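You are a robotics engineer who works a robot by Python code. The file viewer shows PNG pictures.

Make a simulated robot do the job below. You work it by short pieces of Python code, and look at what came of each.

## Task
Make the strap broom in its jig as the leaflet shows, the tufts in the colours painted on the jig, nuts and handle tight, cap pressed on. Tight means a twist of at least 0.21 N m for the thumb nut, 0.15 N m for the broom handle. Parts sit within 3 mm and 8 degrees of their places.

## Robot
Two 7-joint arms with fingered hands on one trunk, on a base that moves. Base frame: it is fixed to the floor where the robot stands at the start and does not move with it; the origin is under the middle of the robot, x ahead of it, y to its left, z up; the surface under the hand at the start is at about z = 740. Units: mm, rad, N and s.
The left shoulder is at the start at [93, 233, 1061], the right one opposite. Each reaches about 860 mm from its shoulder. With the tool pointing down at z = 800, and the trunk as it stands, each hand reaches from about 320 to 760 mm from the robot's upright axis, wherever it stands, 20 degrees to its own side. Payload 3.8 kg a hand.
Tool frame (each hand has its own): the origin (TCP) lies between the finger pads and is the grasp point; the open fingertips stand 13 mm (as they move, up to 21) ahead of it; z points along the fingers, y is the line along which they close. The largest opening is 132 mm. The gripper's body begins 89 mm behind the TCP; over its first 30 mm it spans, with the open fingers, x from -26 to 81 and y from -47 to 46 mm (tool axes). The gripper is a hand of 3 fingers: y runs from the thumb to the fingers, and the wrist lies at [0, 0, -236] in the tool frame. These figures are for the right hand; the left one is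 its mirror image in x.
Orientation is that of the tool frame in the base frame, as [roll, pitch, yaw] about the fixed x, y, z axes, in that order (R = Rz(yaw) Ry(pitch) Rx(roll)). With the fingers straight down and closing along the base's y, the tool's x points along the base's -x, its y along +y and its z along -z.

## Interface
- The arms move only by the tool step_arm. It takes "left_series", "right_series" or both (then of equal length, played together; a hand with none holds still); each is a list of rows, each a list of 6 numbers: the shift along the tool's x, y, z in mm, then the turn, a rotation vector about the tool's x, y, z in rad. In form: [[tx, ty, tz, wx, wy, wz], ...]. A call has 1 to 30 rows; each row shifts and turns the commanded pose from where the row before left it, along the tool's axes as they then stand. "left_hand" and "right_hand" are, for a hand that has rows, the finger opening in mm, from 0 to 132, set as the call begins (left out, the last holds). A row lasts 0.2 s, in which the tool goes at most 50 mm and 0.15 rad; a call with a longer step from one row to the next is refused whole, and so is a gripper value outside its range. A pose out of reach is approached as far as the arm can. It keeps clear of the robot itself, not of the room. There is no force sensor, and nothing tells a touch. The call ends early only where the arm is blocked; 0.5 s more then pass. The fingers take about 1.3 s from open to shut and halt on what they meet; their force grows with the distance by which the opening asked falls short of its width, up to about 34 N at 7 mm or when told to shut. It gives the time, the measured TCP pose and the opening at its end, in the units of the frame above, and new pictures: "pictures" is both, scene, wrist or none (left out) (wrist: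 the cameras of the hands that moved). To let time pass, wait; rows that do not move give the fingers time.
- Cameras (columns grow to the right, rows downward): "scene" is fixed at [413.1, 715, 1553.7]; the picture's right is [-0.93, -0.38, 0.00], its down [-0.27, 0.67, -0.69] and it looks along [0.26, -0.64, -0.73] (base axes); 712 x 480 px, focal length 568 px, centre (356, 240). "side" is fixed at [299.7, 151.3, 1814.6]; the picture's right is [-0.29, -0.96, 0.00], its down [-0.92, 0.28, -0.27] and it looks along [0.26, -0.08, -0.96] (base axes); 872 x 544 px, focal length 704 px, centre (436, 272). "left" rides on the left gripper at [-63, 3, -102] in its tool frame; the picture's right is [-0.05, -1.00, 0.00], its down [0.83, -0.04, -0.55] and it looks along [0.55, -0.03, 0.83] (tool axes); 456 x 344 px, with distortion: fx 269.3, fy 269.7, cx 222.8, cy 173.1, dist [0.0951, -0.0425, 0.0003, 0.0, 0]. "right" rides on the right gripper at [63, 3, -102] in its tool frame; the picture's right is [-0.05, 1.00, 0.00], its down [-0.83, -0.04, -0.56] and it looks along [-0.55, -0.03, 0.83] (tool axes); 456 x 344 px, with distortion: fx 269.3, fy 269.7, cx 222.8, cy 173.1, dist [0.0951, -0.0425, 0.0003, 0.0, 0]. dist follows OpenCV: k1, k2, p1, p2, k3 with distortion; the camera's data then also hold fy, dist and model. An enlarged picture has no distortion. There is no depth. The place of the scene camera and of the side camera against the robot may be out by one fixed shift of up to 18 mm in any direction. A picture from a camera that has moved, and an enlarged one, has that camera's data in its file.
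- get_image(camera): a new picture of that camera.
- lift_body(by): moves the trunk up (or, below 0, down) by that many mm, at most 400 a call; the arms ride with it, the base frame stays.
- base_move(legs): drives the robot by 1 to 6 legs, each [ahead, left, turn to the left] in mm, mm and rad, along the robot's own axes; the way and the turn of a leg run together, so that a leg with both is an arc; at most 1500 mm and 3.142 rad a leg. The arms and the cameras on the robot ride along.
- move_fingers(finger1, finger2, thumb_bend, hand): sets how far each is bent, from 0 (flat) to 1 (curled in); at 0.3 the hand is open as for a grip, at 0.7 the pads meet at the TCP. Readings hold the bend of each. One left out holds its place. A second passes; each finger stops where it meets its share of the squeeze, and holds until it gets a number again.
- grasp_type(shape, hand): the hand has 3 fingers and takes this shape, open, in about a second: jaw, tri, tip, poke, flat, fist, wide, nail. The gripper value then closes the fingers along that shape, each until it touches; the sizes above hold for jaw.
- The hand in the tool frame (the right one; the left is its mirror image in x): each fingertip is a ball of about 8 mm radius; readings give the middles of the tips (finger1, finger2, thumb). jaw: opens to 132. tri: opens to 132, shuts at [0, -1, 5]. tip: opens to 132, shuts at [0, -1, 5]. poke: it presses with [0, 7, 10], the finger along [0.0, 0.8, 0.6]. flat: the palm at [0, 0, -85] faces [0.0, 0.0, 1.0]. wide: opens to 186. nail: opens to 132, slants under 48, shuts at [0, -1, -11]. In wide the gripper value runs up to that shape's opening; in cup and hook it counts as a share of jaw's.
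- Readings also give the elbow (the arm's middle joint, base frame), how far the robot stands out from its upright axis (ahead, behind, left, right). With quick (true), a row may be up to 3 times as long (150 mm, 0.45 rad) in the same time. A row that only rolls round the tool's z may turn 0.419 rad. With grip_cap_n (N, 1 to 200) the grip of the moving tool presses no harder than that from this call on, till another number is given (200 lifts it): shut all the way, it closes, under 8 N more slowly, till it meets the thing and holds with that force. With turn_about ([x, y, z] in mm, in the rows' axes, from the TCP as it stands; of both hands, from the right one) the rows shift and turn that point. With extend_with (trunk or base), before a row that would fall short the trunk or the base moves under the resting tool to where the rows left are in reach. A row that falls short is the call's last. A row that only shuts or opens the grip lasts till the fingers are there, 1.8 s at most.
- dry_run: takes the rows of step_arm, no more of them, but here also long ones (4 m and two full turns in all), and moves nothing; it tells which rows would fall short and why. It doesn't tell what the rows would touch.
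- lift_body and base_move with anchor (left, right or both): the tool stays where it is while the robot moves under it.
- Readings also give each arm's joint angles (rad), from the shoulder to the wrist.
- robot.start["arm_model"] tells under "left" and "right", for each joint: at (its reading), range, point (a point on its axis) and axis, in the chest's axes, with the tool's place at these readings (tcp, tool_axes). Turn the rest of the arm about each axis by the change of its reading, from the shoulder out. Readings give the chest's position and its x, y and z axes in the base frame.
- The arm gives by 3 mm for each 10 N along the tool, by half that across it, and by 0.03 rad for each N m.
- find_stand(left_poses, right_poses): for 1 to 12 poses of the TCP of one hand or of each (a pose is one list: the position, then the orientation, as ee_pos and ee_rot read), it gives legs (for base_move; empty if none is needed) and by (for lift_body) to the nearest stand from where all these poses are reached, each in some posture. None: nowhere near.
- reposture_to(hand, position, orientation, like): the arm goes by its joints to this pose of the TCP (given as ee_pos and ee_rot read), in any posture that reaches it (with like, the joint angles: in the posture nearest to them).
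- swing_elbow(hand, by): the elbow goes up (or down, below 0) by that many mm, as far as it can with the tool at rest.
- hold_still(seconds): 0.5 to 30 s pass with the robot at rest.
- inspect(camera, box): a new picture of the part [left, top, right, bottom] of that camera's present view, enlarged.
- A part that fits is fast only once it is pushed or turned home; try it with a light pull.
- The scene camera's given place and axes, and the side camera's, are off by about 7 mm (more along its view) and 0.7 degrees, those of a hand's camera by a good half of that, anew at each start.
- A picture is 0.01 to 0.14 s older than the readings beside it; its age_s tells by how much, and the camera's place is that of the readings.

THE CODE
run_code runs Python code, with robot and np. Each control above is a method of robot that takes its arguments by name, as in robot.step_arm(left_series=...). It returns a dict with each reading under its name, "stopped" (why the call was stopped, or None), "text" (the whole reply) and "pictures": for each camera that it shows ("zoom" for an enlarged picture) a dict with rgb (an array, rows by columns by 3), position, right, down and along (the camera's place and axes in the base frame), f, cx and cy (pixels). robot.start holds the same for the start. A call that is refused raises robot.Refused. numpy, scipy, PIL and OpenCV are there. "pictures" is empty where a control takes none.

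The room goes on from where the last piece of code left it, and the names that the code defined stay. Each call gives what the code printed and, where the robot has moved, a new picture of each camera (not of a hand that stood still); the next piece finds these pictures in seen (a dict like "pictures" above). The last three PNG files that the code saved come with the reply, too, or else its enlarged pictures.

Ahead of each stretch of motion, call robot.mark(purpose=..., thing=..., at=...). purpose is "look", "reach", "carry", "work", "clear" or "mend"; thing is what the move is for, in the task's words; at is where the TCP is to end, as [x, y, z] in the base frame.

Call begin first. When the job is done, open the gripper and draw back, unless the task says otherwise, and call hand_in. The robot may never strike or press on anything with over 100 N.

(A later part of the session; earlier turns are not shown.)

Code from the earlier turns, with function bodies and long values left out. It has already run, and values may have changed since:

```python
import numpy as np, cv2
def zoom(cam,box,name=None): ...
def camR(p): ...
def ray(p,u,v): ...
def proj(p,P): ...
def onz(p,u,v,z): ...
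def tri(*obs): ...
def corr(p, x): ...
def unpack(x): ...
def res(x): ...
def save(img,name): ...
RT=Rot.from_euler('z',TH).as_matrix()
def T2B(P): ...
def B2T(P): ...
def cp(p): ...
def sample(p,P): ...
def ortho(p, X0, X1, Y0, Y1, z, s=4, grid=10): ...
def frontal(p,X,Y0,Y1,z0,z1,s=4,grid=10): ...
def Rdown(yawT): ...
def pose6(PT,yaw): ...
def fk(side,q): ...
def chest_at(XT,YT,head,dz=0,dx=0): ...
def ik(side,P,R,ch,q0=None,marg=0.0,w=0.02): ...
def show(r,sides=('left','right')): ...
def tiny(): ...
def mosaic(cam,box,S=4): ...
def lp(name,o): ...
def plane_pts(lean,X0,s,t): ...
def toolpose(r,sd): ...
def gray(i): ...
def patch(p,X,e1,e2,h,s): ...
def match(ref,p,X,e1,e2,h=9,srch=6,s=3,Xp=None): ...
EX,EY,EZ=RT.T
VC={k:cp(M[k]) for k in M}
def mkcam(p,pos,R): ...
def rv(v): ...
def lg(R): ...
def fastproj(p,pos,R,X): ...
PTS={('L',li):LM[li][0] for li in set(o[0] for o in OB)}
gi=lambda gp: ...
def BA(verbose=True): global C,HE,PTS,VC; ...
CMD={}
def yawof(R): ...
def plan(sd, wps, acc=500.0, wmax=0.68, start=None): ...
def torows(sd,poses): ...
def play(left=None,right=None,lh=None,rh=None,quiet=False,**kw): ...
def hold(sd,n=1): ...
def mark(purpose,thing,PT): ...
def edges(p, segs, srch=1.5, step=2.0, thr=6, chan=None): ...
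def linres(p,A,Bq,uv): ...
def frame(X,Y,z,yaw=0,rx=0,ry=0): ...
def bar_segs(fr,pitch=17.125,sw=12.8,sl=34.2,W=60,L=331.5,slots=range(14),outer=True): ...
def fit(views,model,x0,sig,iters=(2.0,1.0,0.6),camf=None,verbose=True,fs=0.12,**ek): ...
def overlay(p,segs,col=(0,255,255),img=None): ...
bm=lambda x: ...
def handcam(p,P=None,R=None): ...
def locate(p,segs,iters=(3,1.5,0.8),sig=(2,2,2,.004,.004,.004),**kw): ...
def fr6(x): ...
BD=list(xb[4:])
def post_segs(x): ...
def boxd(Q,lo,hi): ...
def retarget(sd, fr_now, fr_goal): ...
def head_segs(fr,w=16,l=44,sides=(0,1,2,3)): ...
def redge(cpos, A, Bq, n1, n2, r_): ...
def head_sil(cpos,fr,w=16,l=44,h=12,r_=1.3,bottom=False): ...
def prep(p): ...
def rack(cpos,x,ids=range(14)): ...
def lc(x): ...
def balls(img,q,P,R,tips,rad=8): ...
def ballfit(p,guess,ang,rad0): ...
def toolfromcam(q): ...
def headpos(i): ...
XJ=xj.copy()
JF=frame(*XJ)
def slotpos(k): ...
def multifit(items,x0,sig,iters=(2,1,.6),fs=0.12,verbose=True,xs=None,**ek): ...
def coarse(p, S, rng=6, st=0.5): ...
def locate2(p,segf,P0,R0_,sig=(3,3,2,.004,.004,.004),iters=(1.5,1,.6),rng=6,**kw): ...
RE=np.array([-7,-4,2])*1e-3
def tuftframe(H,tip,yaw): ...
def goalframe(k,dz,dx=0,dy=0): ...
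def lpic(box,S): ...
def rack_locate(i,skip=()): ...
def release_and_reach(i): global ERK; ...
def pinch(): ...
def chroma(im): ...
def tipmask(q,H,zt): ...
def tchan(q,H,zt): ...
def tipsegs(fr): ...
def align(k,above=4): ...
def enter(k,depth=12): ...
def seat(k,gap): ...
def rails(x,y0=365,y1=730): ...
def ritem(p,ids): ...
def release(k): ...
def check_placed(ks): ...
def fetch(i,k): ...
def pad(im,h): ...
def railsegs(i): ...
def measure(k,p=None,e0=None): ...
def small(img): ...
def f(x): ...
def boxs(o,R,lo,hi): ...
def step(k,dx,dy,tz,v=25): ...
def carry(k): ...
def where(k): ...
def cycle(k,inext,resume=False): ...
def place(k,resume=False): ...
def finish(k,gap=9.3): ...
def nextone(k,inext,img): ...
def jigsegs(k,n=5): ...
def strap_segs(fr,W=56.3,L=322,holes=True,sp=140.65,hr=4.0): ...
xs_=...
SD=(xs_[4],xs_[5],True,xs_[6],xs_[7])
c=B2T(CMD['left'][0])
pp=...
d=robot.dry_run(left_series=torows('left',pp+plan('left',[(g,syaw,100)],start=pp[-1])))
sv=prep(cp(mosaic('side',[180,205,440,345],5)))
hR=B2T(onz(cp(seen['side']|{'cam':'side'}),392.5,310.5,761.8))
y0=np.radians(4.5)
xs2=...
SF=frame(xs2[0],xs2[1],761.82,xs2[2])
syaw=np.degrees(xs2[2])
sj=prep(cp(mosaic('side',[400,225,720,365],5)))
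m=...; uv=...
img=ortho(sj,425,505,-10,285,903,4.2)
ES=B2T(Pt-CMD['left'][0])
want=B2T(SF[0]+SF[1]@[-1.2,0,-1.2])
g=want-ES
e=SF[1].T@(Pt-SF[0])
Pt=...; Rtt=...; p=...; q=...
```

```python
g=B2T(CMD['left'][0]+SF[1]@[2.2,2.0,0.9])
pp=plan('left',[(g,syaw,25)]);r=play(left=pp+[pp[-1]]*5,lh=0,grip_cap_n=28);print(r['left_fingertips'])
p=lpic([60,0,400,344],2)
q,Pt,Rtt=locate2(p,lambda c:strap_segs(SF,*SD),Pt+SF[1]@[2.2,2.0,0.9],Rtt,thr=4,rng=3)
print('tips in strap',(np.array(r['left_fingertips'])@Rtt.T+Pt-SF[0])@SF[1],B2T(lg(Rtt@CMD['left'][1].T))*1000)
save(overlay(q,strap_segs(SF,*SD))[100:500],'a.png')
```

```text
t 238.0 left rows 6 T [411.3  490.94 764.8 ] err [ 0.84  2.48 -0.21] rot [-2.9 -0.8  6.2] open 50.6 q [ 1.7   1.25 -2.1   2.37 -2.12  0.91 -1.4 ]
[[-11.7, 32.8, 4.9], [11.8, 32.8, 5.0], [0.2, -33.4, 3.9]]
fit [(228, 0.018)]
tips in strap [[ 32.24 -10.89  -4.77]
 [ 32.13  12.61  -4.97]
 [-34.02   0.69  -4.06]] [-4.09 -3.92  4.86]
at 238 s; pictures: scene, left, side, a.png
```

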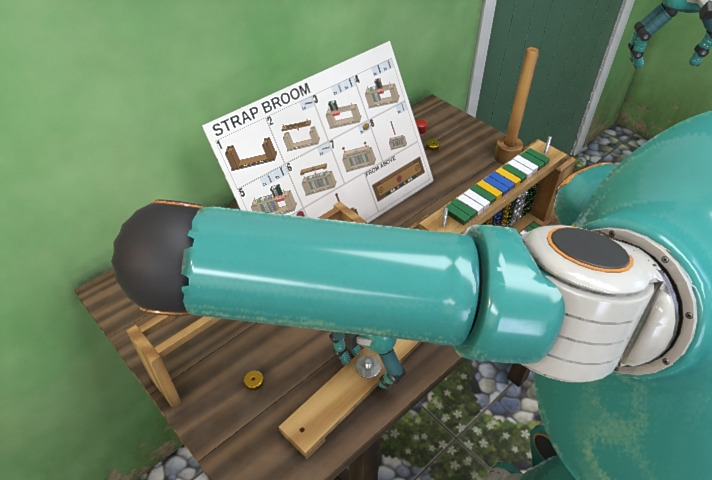

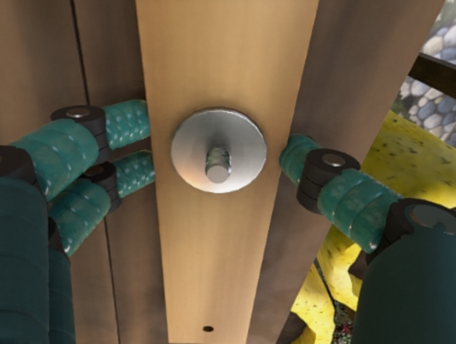

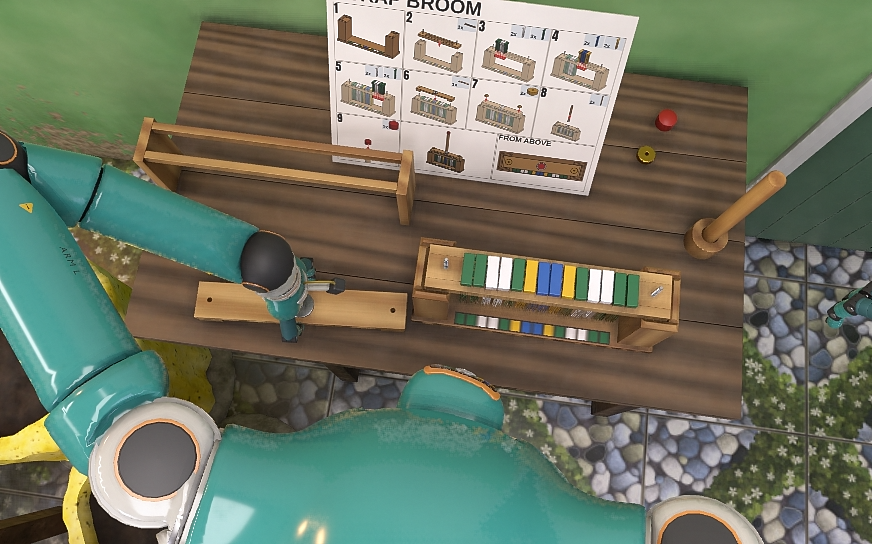

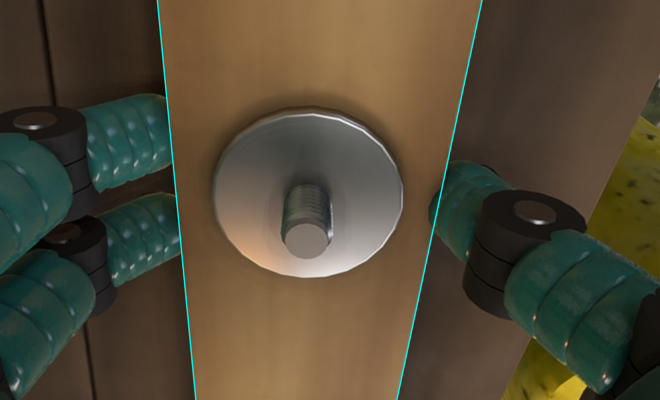

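```python
strap_in=(Rtt.T@(SF[0]-Pt),Rtt.T@SF[1])
STUD=[B2T(JF[0]+JF[1]@[0,s_*140.8,36.3]) for s_ in(1,-1)];print(STUD)
c=B2T(CMD['left'][0]);EJ=np.array([0.3,2.0,-2.0])
h=np.array([XJ[0]-0.9,XJ[1]+0.7,927.3+9+24.3])-EJ
mark('carry','strap',[XJ[0],XJ[1],915])
pp=plan('left',[(c+[0,3,20],syaw,60),([c[0]+5,c[1]+3,992],syaw,170,40),([h[0],h[1],992],-0.2,190,22),(h,-0.2,70)])
r=play(left=pp);print(r['left_fingertips'],r['left_elbow'])
sv=prep(cp(mosaic('side',[415,215,715,345],5)));sc_=prep(cp(mosaic('scene',[405,110,590,240],5)))
P,Rt=toolpose(r,'left')
x0=[*(h+EJ+[0.9,-.7,0]),XJ[3],0,0]
xs3=fit([sv,sc_],lambda x:strap_segs(fr6(x),*SD),x0,[3,3,2,.02,.01,.01],iters=(4,2.5,1.5,.7));print(xs3[:3],xs3[3:]*1000)
save(cv2.resize(overlay(sv,strap_segs(fr6(xs3),*SD)),None,fx=.7,fy=.7,interpolation=cv2.INTER_AREA),'a.png');save(overlay(sc_,strap_segs(fr6(xs3),*SD)),'b.png')
```

```text
[array([465.4 , 277.69, 927.24]), array([464.54,  -3.91, 927.24])]
t 242.8 left rows 20 T [464.32 137.67 964.3 ] err [0.55 2.08 1.7 ] rot [-0.  -5.6  4.8] open 50.6 q [ 2.43  0.37 -1.86  1.68 -0.96  1.02 -1.58]
[[-11.7, 32.8, 4.9], [11.8, 32.8, 5.0], [0.5, -32.3, 2.9]] [566.8, 176.9, 1341.6]
fit [(355, np.float64(0.032)), (136, np.float64(0.055))]
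[466.89 137.26 963.19] [-3.84  1.31  7.82]
at 243 s; pictures: scene, left, side, a.png, b.png
```

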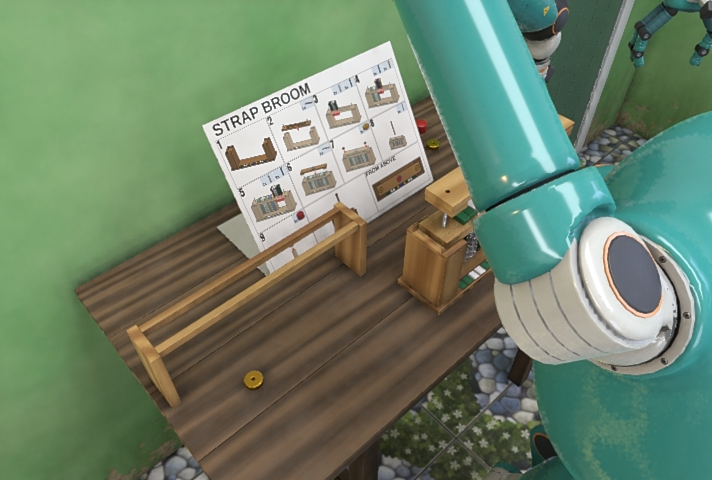

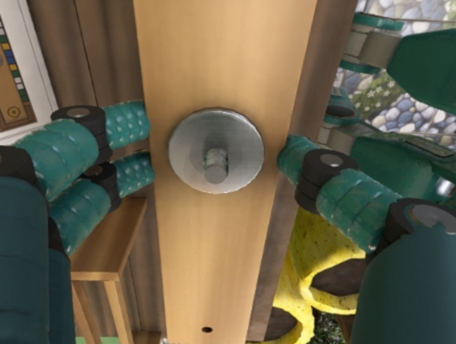

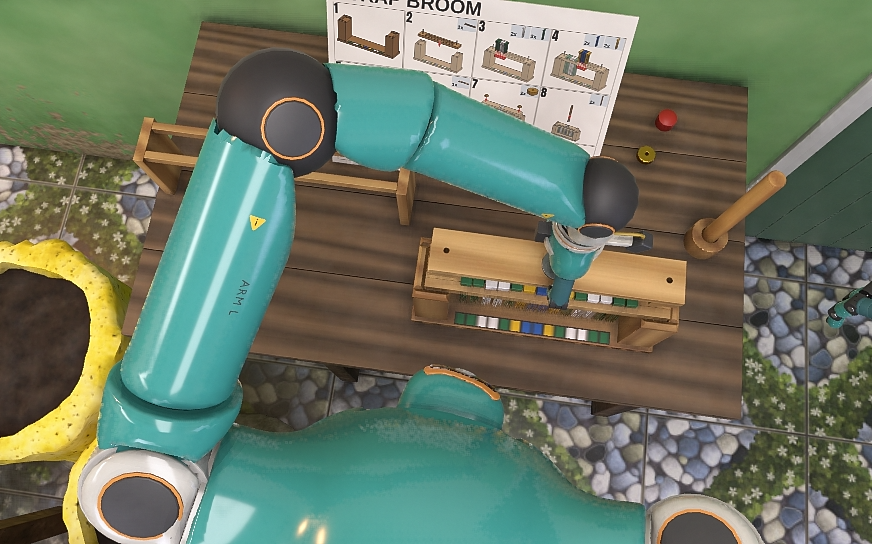

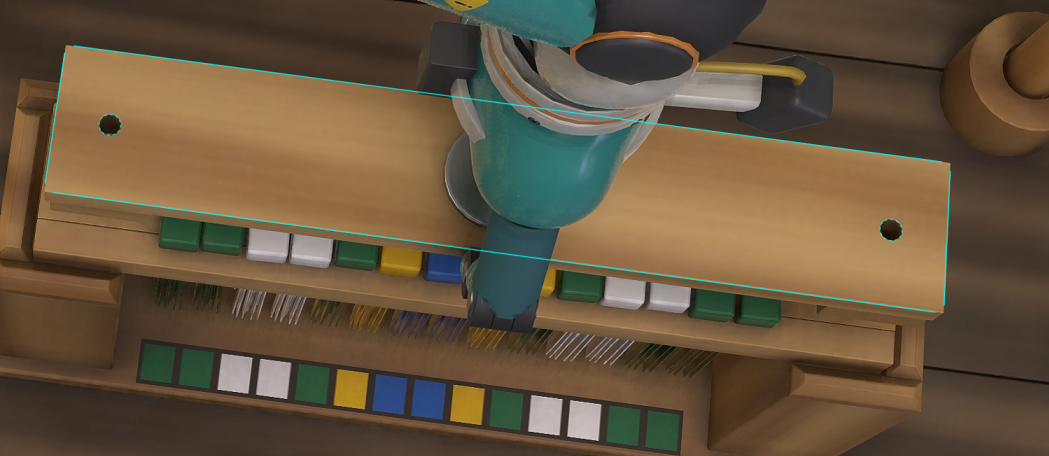

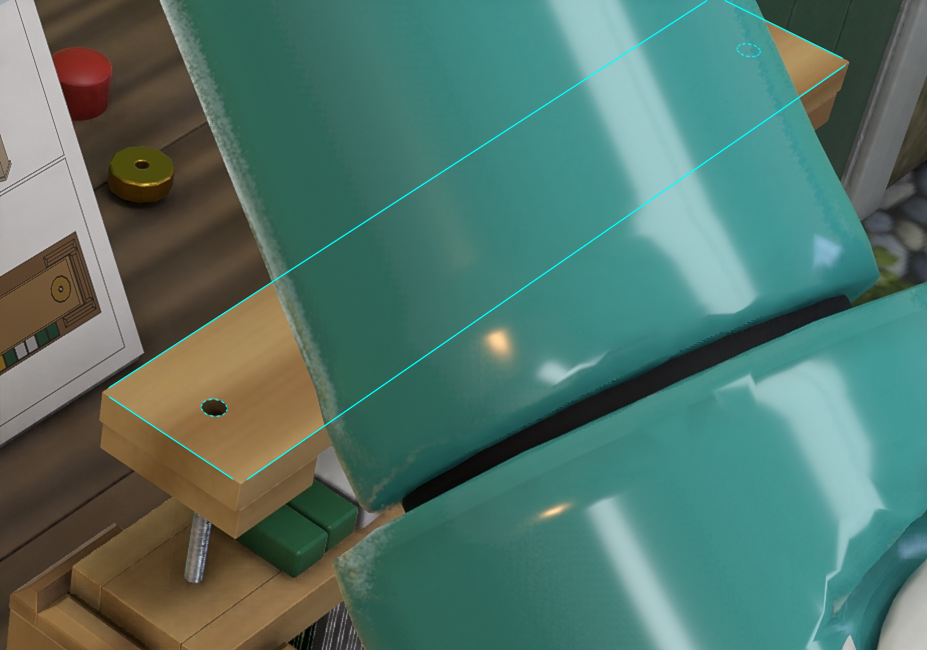

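```python
xb2=fit([sj],lambda x:bar_segs(frame(*x),*BD,slots=[]),XJ,[1,1,.3,.005],iters=(1.5,.8));print('bar',xb2[:3],xb2[3]*1000)
def strap_meas(x0):
    sv=prep(cp(mosaic('side',[415,215,715,345],5)));sc_=prep(cp(mosaic('scene',[405,110,590,240],5)))
    x=fit([sv,sc_],lambda x:strap_segs(fr6(x),*SD),x0,[3,3,2,.02,.02,.02],iters=(3,2,1.2,.7),verbose=False);o,R=fr6(x)
    print('strap',x[:3],x[3:]*1000,'holes-studs',[B2T(o+R@[0,s_*140.76,-24.3])-STUD[j] for j,s_ in enumerate((1,-1))]);return x,sv,sc_
def sgoal(z): return fr6([XJ[0],XJ[1],z,XJ[3],0,0])
a,Ra=retarget('left',fr6(xs3),sgoal(927.3+24.3+2.5));c=B2T(CMD['left'][0])
r=play(left=plan('left',[(np.r_[a[:2],(a[2]+c[2])/2],Ra,20,2),(a,Ra,20)],wmax=.1))
xs3,sv,sc_=strap_meas([XJ[0],XJ[1],954,XJ[3],0,0]);tiny()
```

```text
fit [(378, np.float64(0.02))]
bar [465.45 136.84 890.89] -0.30124039469915187
t 243.7 left rows 3 T [463.48 136.17 952.4 ] err [ 1.62  0.95 -1.09] rot [1.3 4.2 6. ] open 50.6 q [ 2.42  0.35 -1.87  1.68 -0.98  1.   -1.56]
strap [464.61 136.82 951.54] [-2.19  4.33 10.25] holes-studs [array([-0.73, -0.  ,  0.61]), array([-0.49,  0.08, -0.61])]
at 244 s; pictures: scene, left, side, a.png
```

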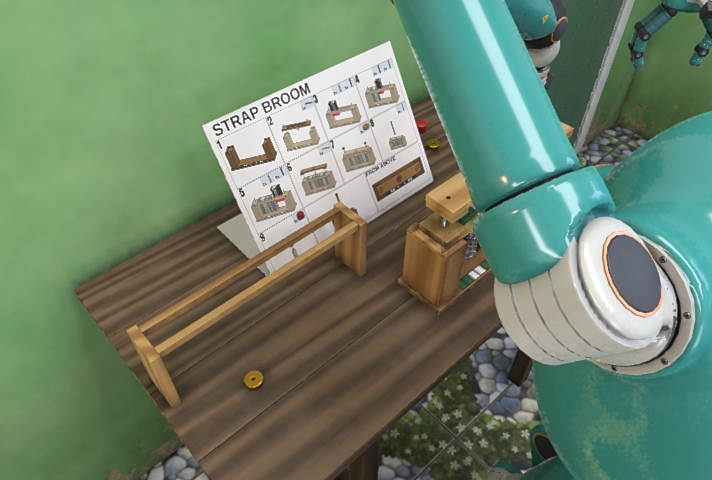

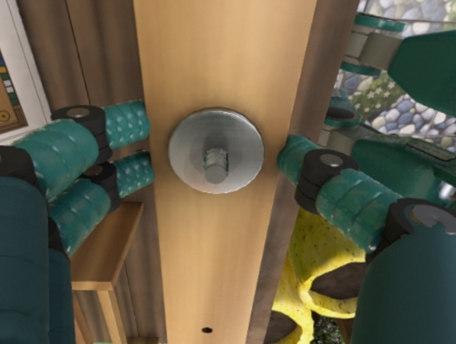

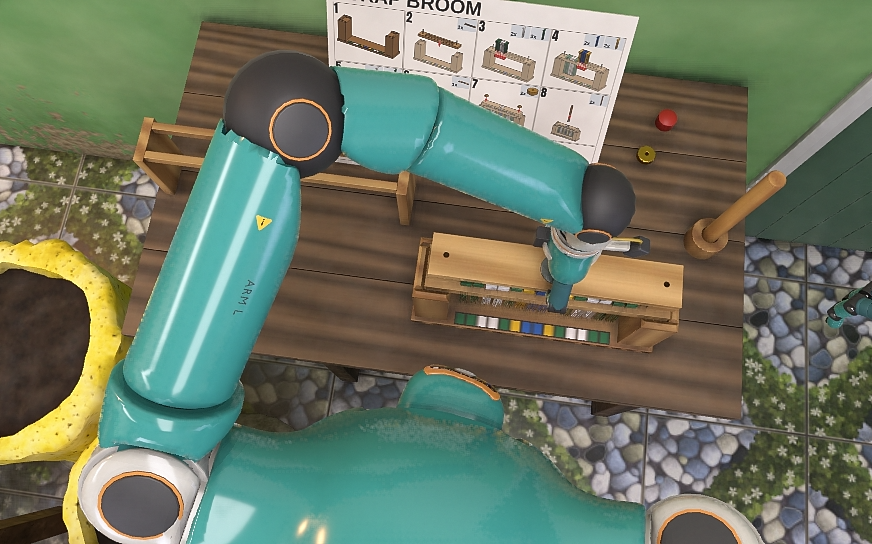

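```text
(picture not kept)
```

```python
XJ=xb2.copy();JF=frame(*XJ);STUD=[B2T(JF[0]+JF[1]@[0,s_*140.8,36.3]) for s_ in(1,-1)]
a,Ra=retarget('left',fr6(xs3),fr6([XJ[0],XJ[1],951.8,XJ[3],0.001,0.005]))
r=play(left=plan('left',[(a,Ra,8),(a+[0,0,-5],Ra,15)],wmax=.05))
xs3,sv,sc_=strap_meas([XJ[0],XJ[1],946.8,XJ[3],0,0])
if xs3[2]<948.6 and abs(xs3[4])<0.008:
    b,Rb=retarget('left',fr6(xs3),sgoal(915.2-0.8)); b2=b.copy()
    r=play(left=plan('left',[(b+[0,0,6],Rb,35,2),(b,Rb,20)]))
    xs3,sv,sc_=strap_meas([XJ[0],XJ[1],915.2,XJ[3],0,0])
save(cv2.resize(overlay(sv,strap_segs(fr6(xs3),*SD)),None,fx=.7,fy=.7,interpolation=cv2.INTER_AREA),'a.png');save(sc_['rgb'][330:,:450],'b.png')
```

```text
t 244.6 left rows 3 T [464.38 138.02 948.9 ] err [1.69 2.79 0.17] rot [-2.4  3.5  2.2] open 50.6 q [ 2.41  0.35 -1.88  1.69 -0.99  0.98 -1.55]
strap [464.54 136.9  947.44] [-2.74 -2.43  4.92] holes-studs [array([-0.69, -0.04, -4.39]), array([-1.37,  0.04, -3.71])]
t 246.1 left rows 6 T [465.88 137.18 916.7 ] err [2.29 2.01 1.02] rot [1.2 2.4 0.8] open 50.6 q [ 2.39  0.3  -1.93  1.69 -1.02  0.92 -1.53]
strap [466.31 136.79 915.31] [-1.76  0.45  1.5 ] holes-studs [array([  1.03,  -0.08, -36.11]), array([  0.62,  -0.  , -36.24])]
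at 246 s; pictures: scene, left, side, a.png, b.png
```

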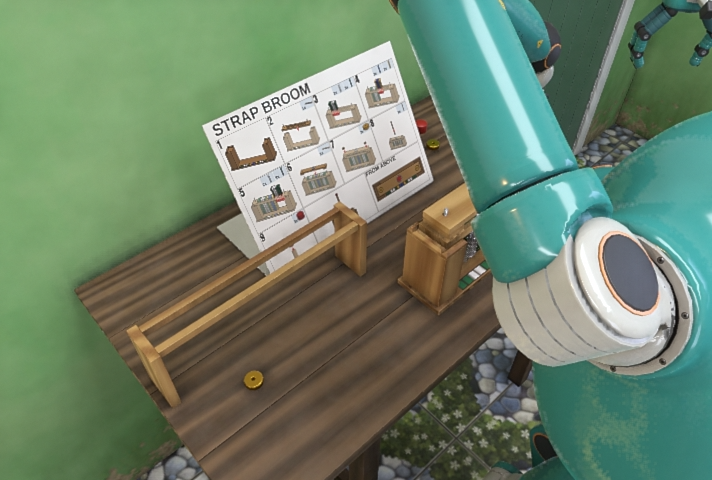

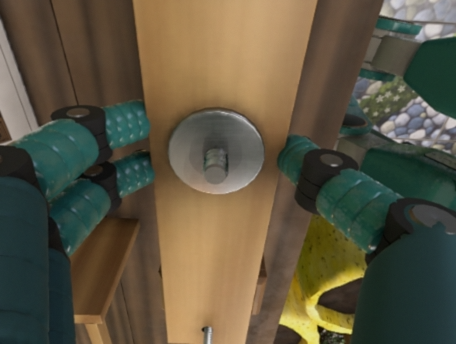

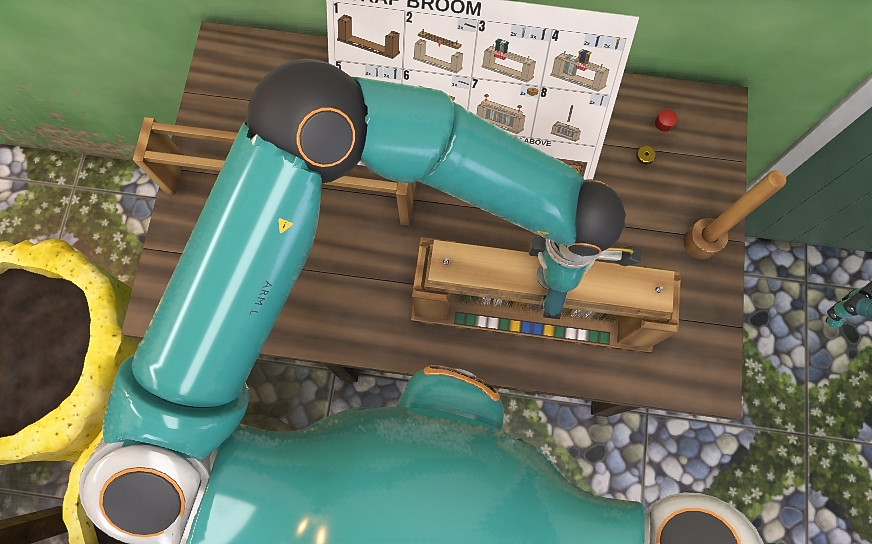

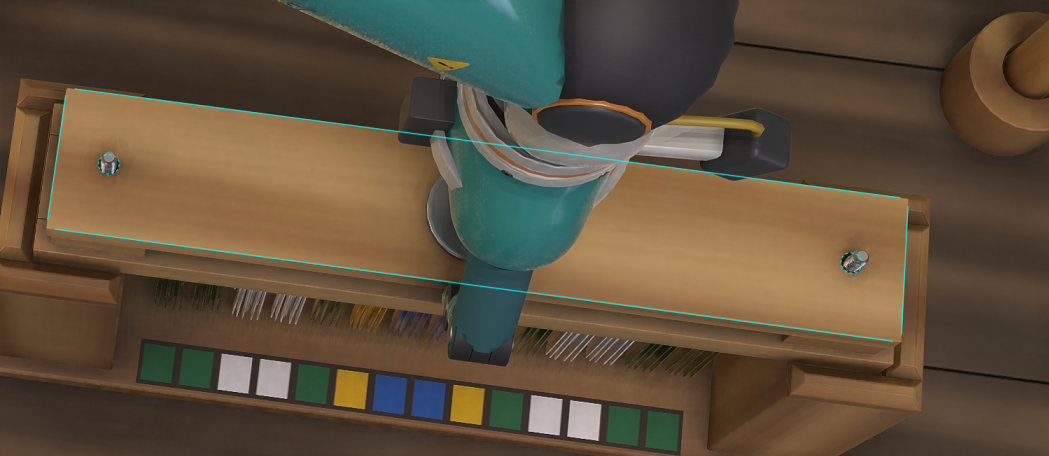

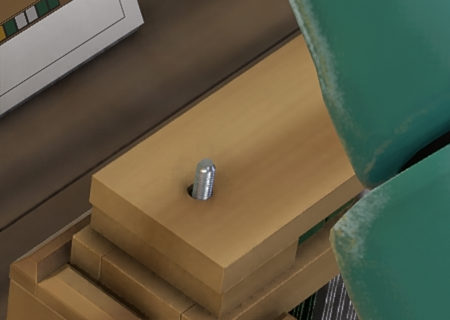

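```python
mark('clear','strap',B2T(CMD['left'][0])+[0,0,60])
play(left=hold('left'),lh=72,quiet=True)
NL=B2T(PTS[('L',86)]);NR=B2T(PTS[('L',87)]);print(NL,NR)
c=B2T(CMD['left'][0]);EN=np.array([4.5,4.5,-3.5]);g=NL+[0,0,0.3]-EN
mark('reach','thumb nut',NL)
pp=plan('left',[([c[0],c[1],985],CMD['left'][1],160,25),([480,300,990],85,235,40),([500,470,985],175,235,40),([g[0]-8,g[1],960],262,235,45),(g+[0,0,110],270,200,10),(g+[0,0,28],270,140)],wmax=1.5)
d=robot.dry_run(left_series=torows('left',pp+plan('left',[(g,270,100)],start=pp[-1]))); print(len(pp),d['text'])
```

```text
[522.13 633.92 752.16] [741.04 -20.65 752.15]
24 every row is in reach
left fingertips at the last pose, as now bent (base frame): [[707.0, 316.0, 751.0], [729.0, 306.0, 751.0], [756.0, 392.0, 751.0]]
at 248 s; pictures: scene, left, side
```

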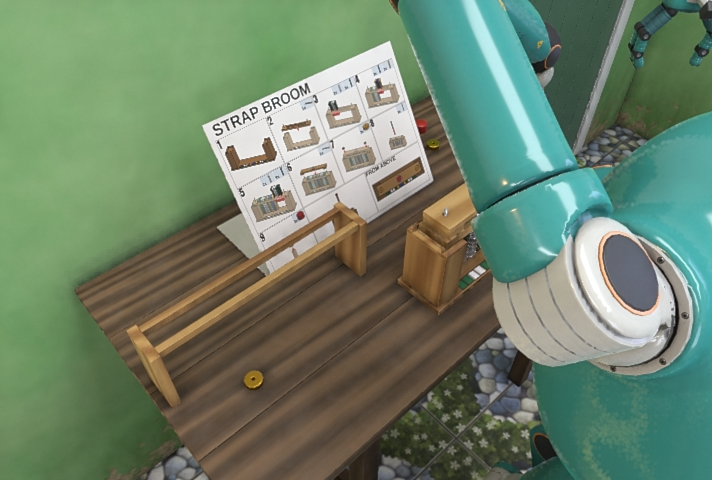

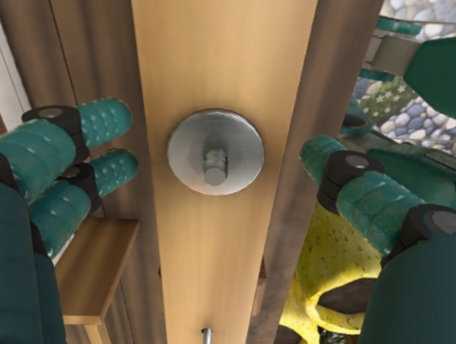

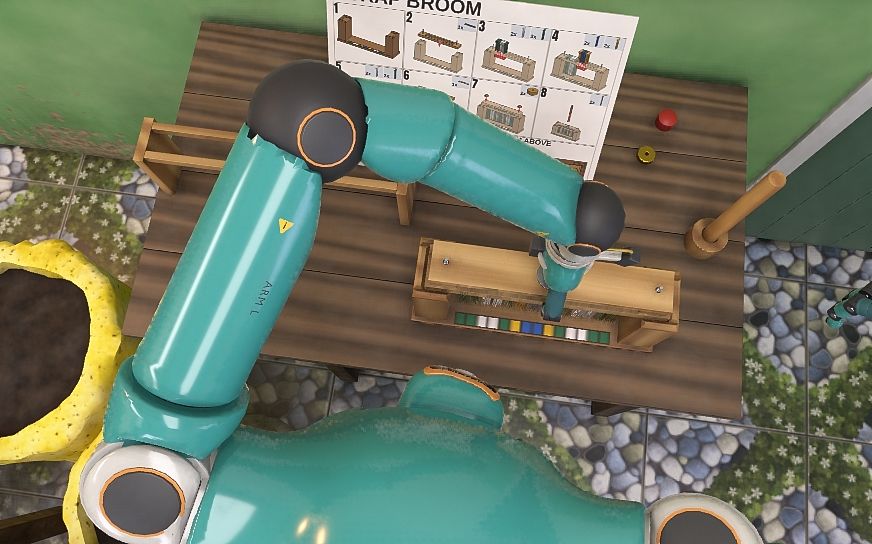

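```python
r=play(left=pp,quick=True)
def nut_segs(c,z=None,R_=None,hr=3.15):
    # rim of the bore on the nut's top face
    R_=RT if R_ is None else R_;ex,ey,ez=R_.T;S=[]
    for a in np.arange(16)*np.pi/8:
        n=np.cos(a)*ex+np.sin(a)*ey;t=np.cross(ez,n);cc=c+hr*n;S.append((cc-.5*t,cc+.5*t,n,1))
    return S
p=lpic([150,40,300,200],5);P,Rt=toolpose(r,'left')
q=handcam(p,CMD['left'][0]+T2B(EN),rv(T2B([-3e-3,-4e-3,2e-3]))@CMD['left'][1])
print(proj(q,T2B(NL)))
save(p['rgb'],'a.png')
sn=prep(cp(mosaic('side',[200,205,260,255],6)));save(sn['rgb'][100:450,250:650],'b.png')
```

```text
t 252.9 left rows 24 T [517.73 631.53 783.  ] err [ 0.1   2.11 -0.96] rot [-0.6  3.   3.1] open 72.2 q [ 1.76  1.51 -2.12  1.94 -1.59  0.81  2.36]
[[349.92 426.04]]
at 253 s; pictures: scene, left, side, a.png, b.png
```

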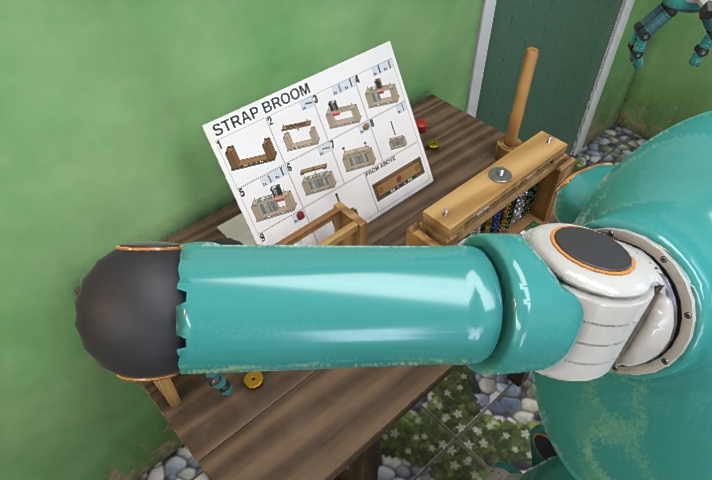

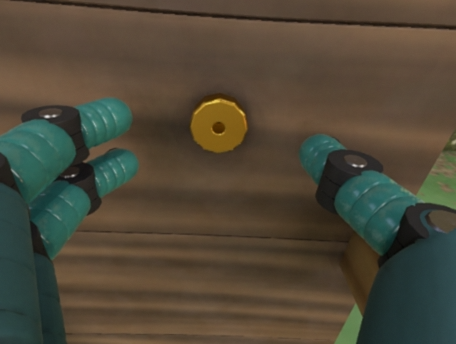

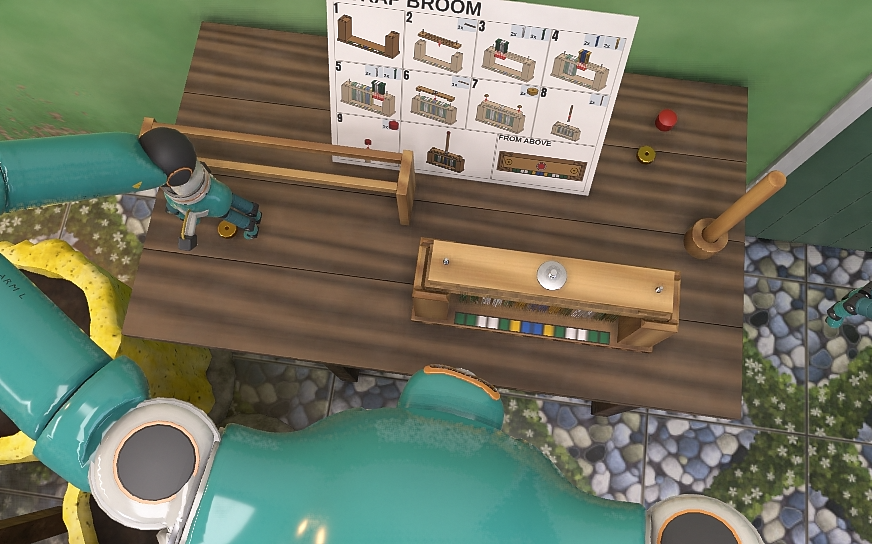

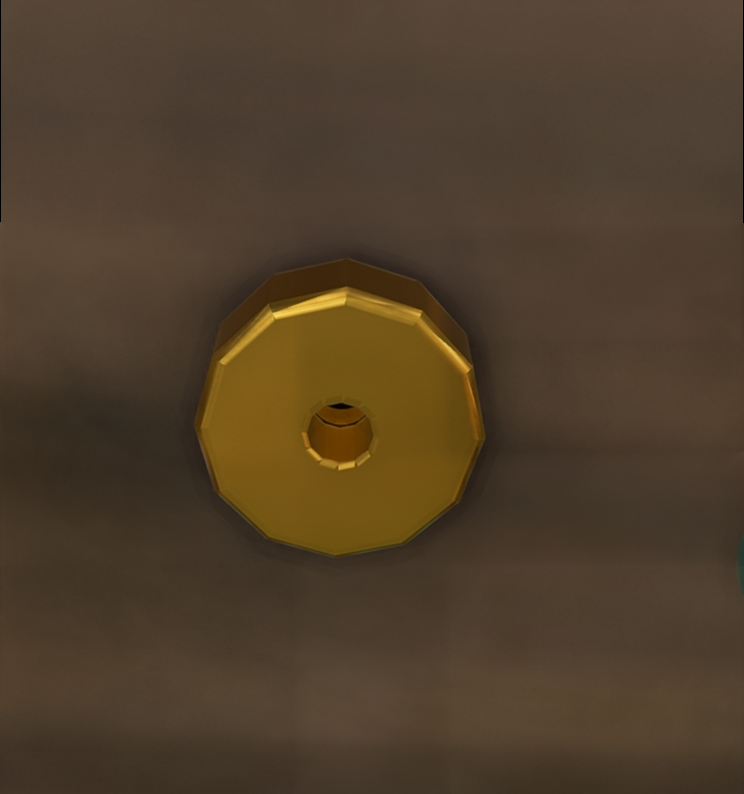

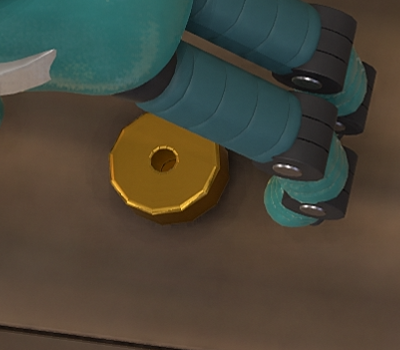

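```python
def nut_sil(cpos,fr,Rv=15.,z1=-1.,z2=-13.,bore=True):
    o,R=fr;ex,ey,ez=R.T;S=[];v=cpos-o
    for j in range(12):
        a,b=j*np.pi/6,(j+1)*np.pi/6;n=np.cos((a+b)/2)*ex+np.sin((a+b)/2)*ey
        A=Rv*(np.cos(a)*ex+np.sin(a)*ey);Bq=Rv*(np.cos(b)*ex+np.sin(b)*ey);A,Bq=A+(Bq-A)*.12,Bq+(A-Bq)*.12
        vis=n@(v-(A+Bq)/2)>0;z=z2 if vis else z1
        S.append((o+A+z*ez,o+Bq+z*ez,n,-1))
    return S
def yel(p):
    im=cv2.GaussianBlur(p['rgb'],(0,0),0.8).astype(np.float32)+4; q=dict(p); q['_g']=(100*(1-im[...,2]/im[...,0])).astype(np.float32); return q
def nfr(x): return T2B(x[:3]),RT@rv([0,0,x[3]])
snY=yel(sn);best=None
for ph in(0,.17,.35):
    x=multifit([lambda x:(snY,nut_sil(snY['position'],nfr(x),x[4]))],[*NL,ph,15],[1,1,.05,.3,1],iters=(1.5,1,.6),thr=4,step=1);print(x)
XN=x
qY=yel(q)
y=multifit([lambda y:(qY,nut_sil(qY['position'],nfr(y),XN[4],-1,y[4]))],[*B2T(onz(q,340,433,NL[2])),XN[3],-13],[2,2,3,.2,1.5],iters=(1.5,1,.6),thr=4,step=1);print(y)
save(overlay(q,nut_sil(q['position'],nfr(y),XN[4],-1,y[4]))[200:620,130:550],'a.png')
```

```text
fit [(51, 0.102)]
[521.92 634.78 752.16   0.01  14.48]
fit [(52, 0.104)]
[521.92 634.77 752.16   0.02  14.49]
fit [(52, 0.107)]
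[521.92 634.78 752.16   0.53  14.48]
fit [(60, 0.031)]
[520.88 632.93 757.25   0.54 -10.18]
at 253 s; pictures: a.png
```

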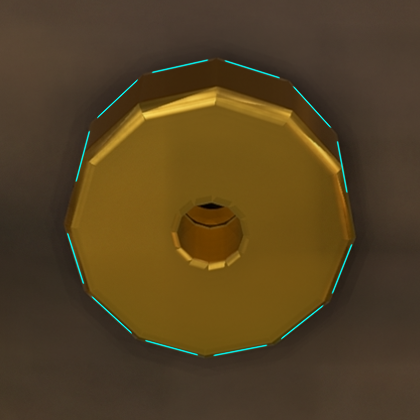

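```python
a=prep(cp(mosaic('scene',[405,110,455,160],6)));b=prep(cp(mosaic('side',[620,100,690,175],6)))
aY,bY=yel(a),yel(b)
def both(x): return nfr(x)
best=[]
for ph in(0,.17,.35):
    x=multifit([lambda x,p=p_:(p,nut_sil(p['position'],nfr(x),x[4],-1,x[5])) for p_ in(aY,bY,yel(VC['right0']),yel(VC['right2']))],[*NR,ph,15,-11],[1,1,2,.3,1,2],iters=(1.5,1,.6),thr=4,step=1);print(x)
def crop(p,X,h,z=3):
    u,v=proj(p,X)[0].astype(int);return cv2.resize(p['rgb'][v-h:v+h,u-h:u+h],None,fx=z,fy=z,interpolation=cv2.INTER_CUBIC)
lf=zoom('side',[520,78,545,100])
save(np.hstack([crop(a,T2B(NR),60),crop(b,T2B(NR),75,2.4),cv2.resize(lf['rgb'],(360,360))]),'a.png')
```

```text
fit [(45, 0.053), (60, 0.036), (53, 0.057), (50, 0.078)]
[740.93 -20.81 752.27   0.18  14.99 -10.09]
fit [(44, 0.041), (60, 0.05), (54, 0.066), (51, 0.06)]
[740.98 -20.85 752.24   0.19  14.95 -10.22]
fit [(44, 0.041), (60, 0.051), (55, 0.078), (51, 0.061)]
[740.99 -20.86 752.23   0.19  14.94 -10.3 ]
at 253 s; pictures: a.png
```

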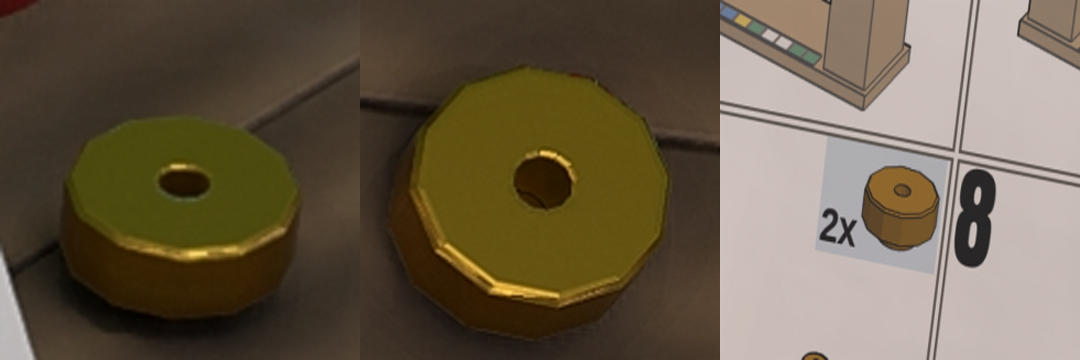

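```python
NRV,NZ2=14.97,-10.2
def nut_in_hand(sd,guess,ph=None,S=5,p=None,sig=(3,3,3),skip=None):
    # nut top centre and phase in the tool frame, from the hand camera
    p=p or prep(mosaic(sd,[160,70,290,210] if guess[2]<15 else [160,50,290,190],S))
    q=handcam(p,np.zeros(3),np.eye(3));qY=yel(q)
    fr=lambda x:(np.array(x[:3]),rv([0,0,x[3]])@np.diag([1,-1,-1.]))
    def sg(x):
        S_=nut_sil(q['position'],fr(x),NRV,-1,NZ2)
        return qY,[s_ for s_ in S_ if skip is None or not skip(s_[2])]
    best=None
    for ph0 in([0,.17,.35] if ph is None else [ph]):
        x=multifit([sg],[*guess,ph0],[*sig,.3],iters=(2.5,1.5,1,.6),thr=4,step=1,verbose=False)
        E=edges(qY,sg(x)[1],srch=.5,step=1,thr=4);sc=sum(abs(e[3])<.12 for e in E)
        if best is None or sc>best[0]:best=(sc,x)
    x=best[1];x[3]%=np.pi/6
    return x,best[0],overlay(q,sg(x)[1])
x,sc,img=nut_in_hand('left',np.array([0,1,28.]),p=p);print(x,sc,np.degrees(x[3]))
Pc,Rc=CMD['left'];Rtrue=rv(T2B([-3e-3,-4e-3,2e-3]))@Rc
nut_c=Pc+Rtrue@x[:3]          # nut in commanded coordinates
GY=-0.5                        # where the nut's axis should lie along the tool's y
dyaw=np.degrees(x[3]-np.pi/12) # tool z points down: turn so that a flat faces the thumb
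yawN=270-dyaw; Rn=Rdown(yawN); g=B2T(nut_c-Rn@[0,GY,-0.2]);print(yawN,g,B2T(Pc))
mark('reach','thumb nut',NL)
r=play(left=plan('left',[(g+[0,0,16],yawN,70,5),(g,yawN,45)]),lh=48)
x,sc,img=nut_in_hand('left',np.array([0,GY,0.]),np.pi/12);print(x,sc,np.degrees(x[3]),r['left_fingertips'])
save(img,'a.png')
```

```text
[ 0.35  0.86 27.11  0.51] 60 29.45180475026676
255.54819524973323 [517.96 627.99 756.65] [517.63 629.42 783.96]
t 254.2 left rows 5 T [518.3  629.37 755.6 ] err [ 0.34  1.38 -1.05] rot [-1.8 -0.6 -2.6] open 46.4 q [ 1.69  1.46 -2.11  1.9  -1.62  0.75  2.13]
[-0.47 -1.19  0.63  0.26] 56 14.676898143008335 [[-11.2, 31.9, 4.4], [11.6, 32.3, 4.6], [-0.2, -32.3, 4.4]]
at 254 s; pictures: scene, left, side, a.png
```

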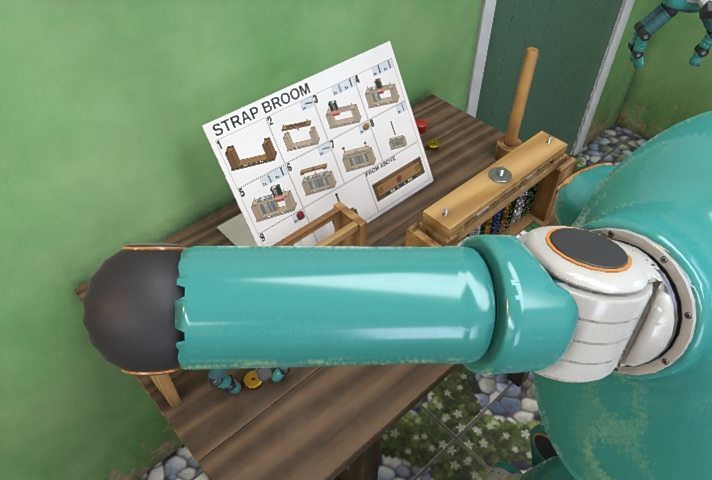

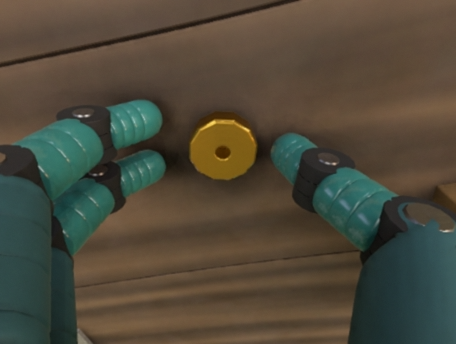

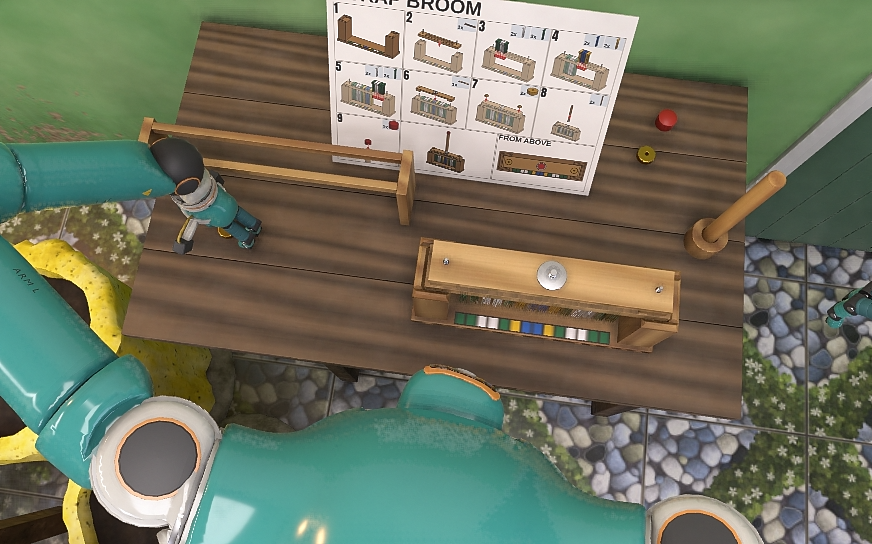

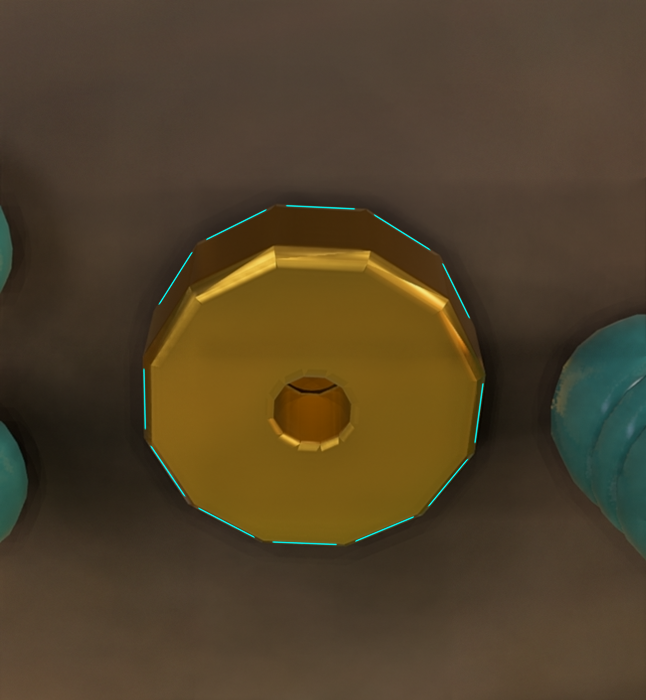

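```python
g=B2T(CMD['left'][0])+[0,0,-0.9];pp=plan('left',[(g,yawN,20)])
r=play(left=pp+[pp[-1]]*5,lh=0,grip_cap_n=18);print(r['left_fingertips'])
sk=lambda n:abs(n[1])>0.75
x,sc,img=nut_in_hand('left',np.array([0,0,0.]),np.pi/12,skip=sk);print(x,sc,np.degrees(x[3]))
sj=prep(cp(mosaic('side',[415,225,715,345],5)));sc_=prep(cp(mosaic('scene',[405,110,590,240],5)))
xs4=fit([sj,sc_],lambda x:strap_segs(fr6(x),*SD[:2],False),xs3,[2,2,2,.01,.01,.01],iters=(1.5,.7));print('strap',xs4[:3],xs4[3:]*1000)
def studtop(views,guess,rad=2.1):
    def sg(x):
        S=[]
        for a in np.arange(12)*np.pi/6:
            n=np.cos(a)*EX+np.sin(a)*EY;t=np.cross(EZ,n);cc=T2B(x[:3])+x[3]*n;S.append((cc-.3*t,cc+.3*t,n,0))
        return S
    return fit(views,sg,[*guess,rad],[1,1,.5,.4],iters=(1,.6),thr=4)
xb3=fit([sj,sc_],lambda x:bar_segs(frame(*x),*BD,slots=[])[1:],XJ,[1,1,.3,.005],iters=(1.2,.7));print('bar',xb3[:3],xb3[3]*1000)
ims=[]
for s_ in STUD:
    for v in(sj,sc_):
        im=ortho(v,s_[0]-8,s_[0]+8,s_[1]-8,s_[1]+8,927.2,14,0);cv2.circle(im,(112,112),int(2.1*14),(0,255,255),1);ims.append(im)
save(np.hstack(ims),'b.png');save(img[150:600,80:560],'a.png')
```

```text
t 256.3 left rows 6 T [518.03 629.24 755.9 ] err [0.07 1.25 0.15] rot [-1.8 -0.6 -2.6] open 21.1 q [ 1.68  1.45 -2.11  1.9  -1.62  0.75  2.13]
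[[-12.0, 19.5, 4.7], [11.9, 18.2, 5.3], [0.6, -17.5, 4.1]]
[-0.54  2.93 -1.18  0.26] 29 15.12663170986441
fit [(364, np.float64(0.04)), (364, np.float64(0.045))]
strap [466.08 136.7  915.45] [-2.28 -0.47 -0.24]
fit [(192, np.float64(0.031)), (173, np.float64(0.034))]
bar [465.44 136.86 890.35] -0.6994214658925613
at 256 s; pictures: scene, left, side, b.png, a.png
```

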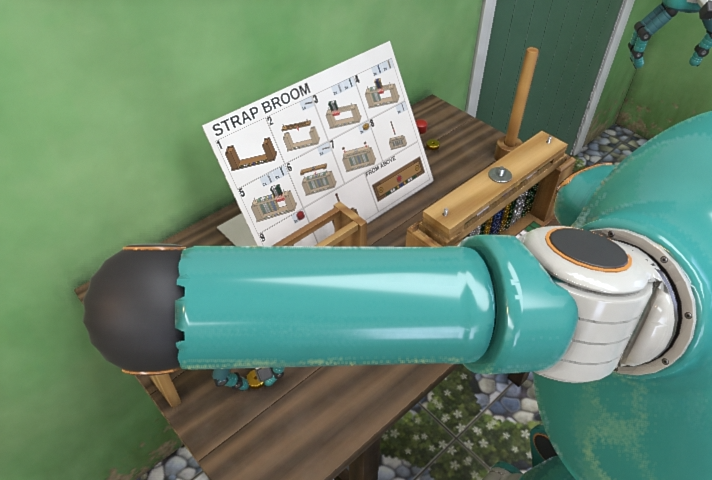

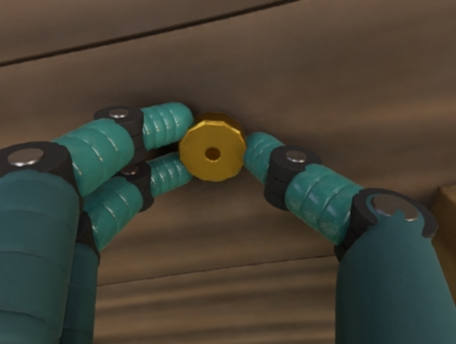

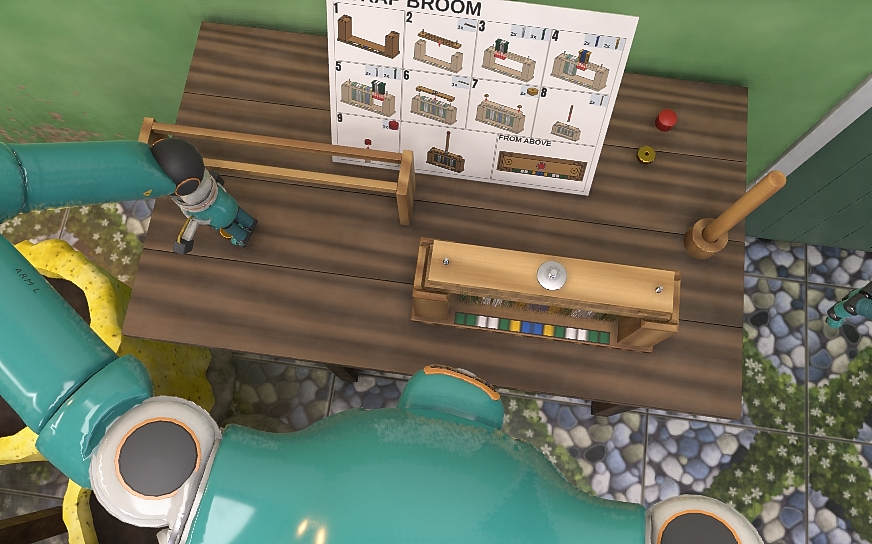

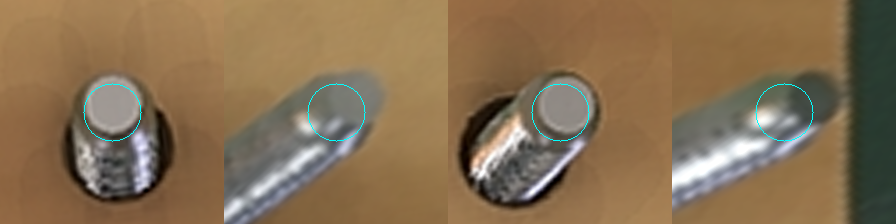

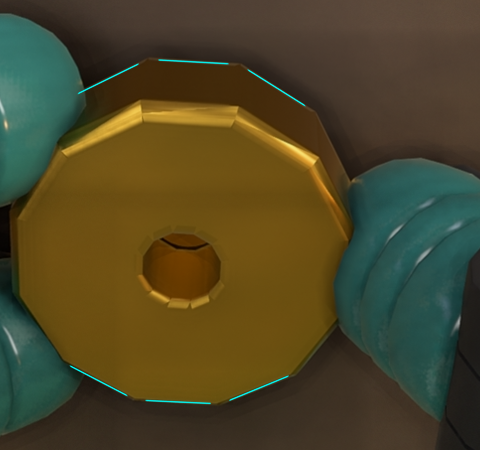

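```python
STUD=[np.array([465.55,277.7,928.9]),np.array([465.45,-3.9,928.9])];SFJ=fr6(xs4)
c=B2T(CMD['left'][0]);EJ=np.array([1.5,2.0,-2.0]);Y0=235
NIN=np.array([-0.2,2.9,-0.4])
h=STUD[0]+[0,0,15+9]-B2T(Rdown(Y0)@NIN)-EJ
mark('carry','thumb nut',STUD[0])
pp=plan('left',[(c+[0,0,15],yawN,70),([c[0]-12,c[1],985],yawN,200,60),([h[0],h[1],990],Y0,230,25),(h+[0,0,8],Y0,90,2),(h,Y0,30)])
r=play(left=pp);print(r['left_fingertips'])
def jig_loc(sd,e0,p=None):
    p=p or prep(mosaic(sd,[60,0,400,344],2))
    S=strap_segs(SFJ,*SD[:2],False)
    q,Pt,Rtt=locate2(p,lambda c:S,CMD[sd][0]+T2B(e0),rv(T2B(REH[sd]))@CMD[sd][1],thr=6,rng=4,sig=(3,3,1.5,.003,.003,.004))
    return q,Pt,Rtt,S
REH={'left':np.array([-3e-3,-3e-3,2e-3]),'right':np.array([0,2e-3,0])}
q,Pt,Rtt,S=jig_loc('left',EJ)
x,sc,img=nut_in_hand('left',NIN,np.pi/12,skip=sk,sig=(2,2,.3));print(x,sc)
print('err',B2T(Pt-CMD['left'][0]),'rot',B2T(lg(Rtt@CMD['left'][1].T))*1000,'nut bottom - stud',B2T(Pt+Rtt@(x[:3]+[0,0,15]))-STUD[0])
save(overlay(q,S+[(T2B(STUD[0]),T2B(STUD[0]-[0,0,13.5]))]),'a.png')
```

```text
t 260.3 left rows 18 T [465.6  280.79 952.  ] err [-0.28  2.83 -2.5 ] rot [-1.9  0.1 -3. ] open 21.0 q [ 2.19  0.81 -1.76  2.09 -1.29  1.12  2.61]
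[[-12.0, 19.5, 4.7], [11.9, 18.2, 5.3], [0.6, -17.5, 4.1]]
fit [(67, 0.077)]
[ 0.25  2.86 -0.39  0.26] 29
err [ 1.43 -1.92 -3.16] rot [-2.   -2.81 -4.15] nut bottom - stud [ 0.35 -4.17  7.83]
at 260 s; pictures: scene, left, side, a.png
```

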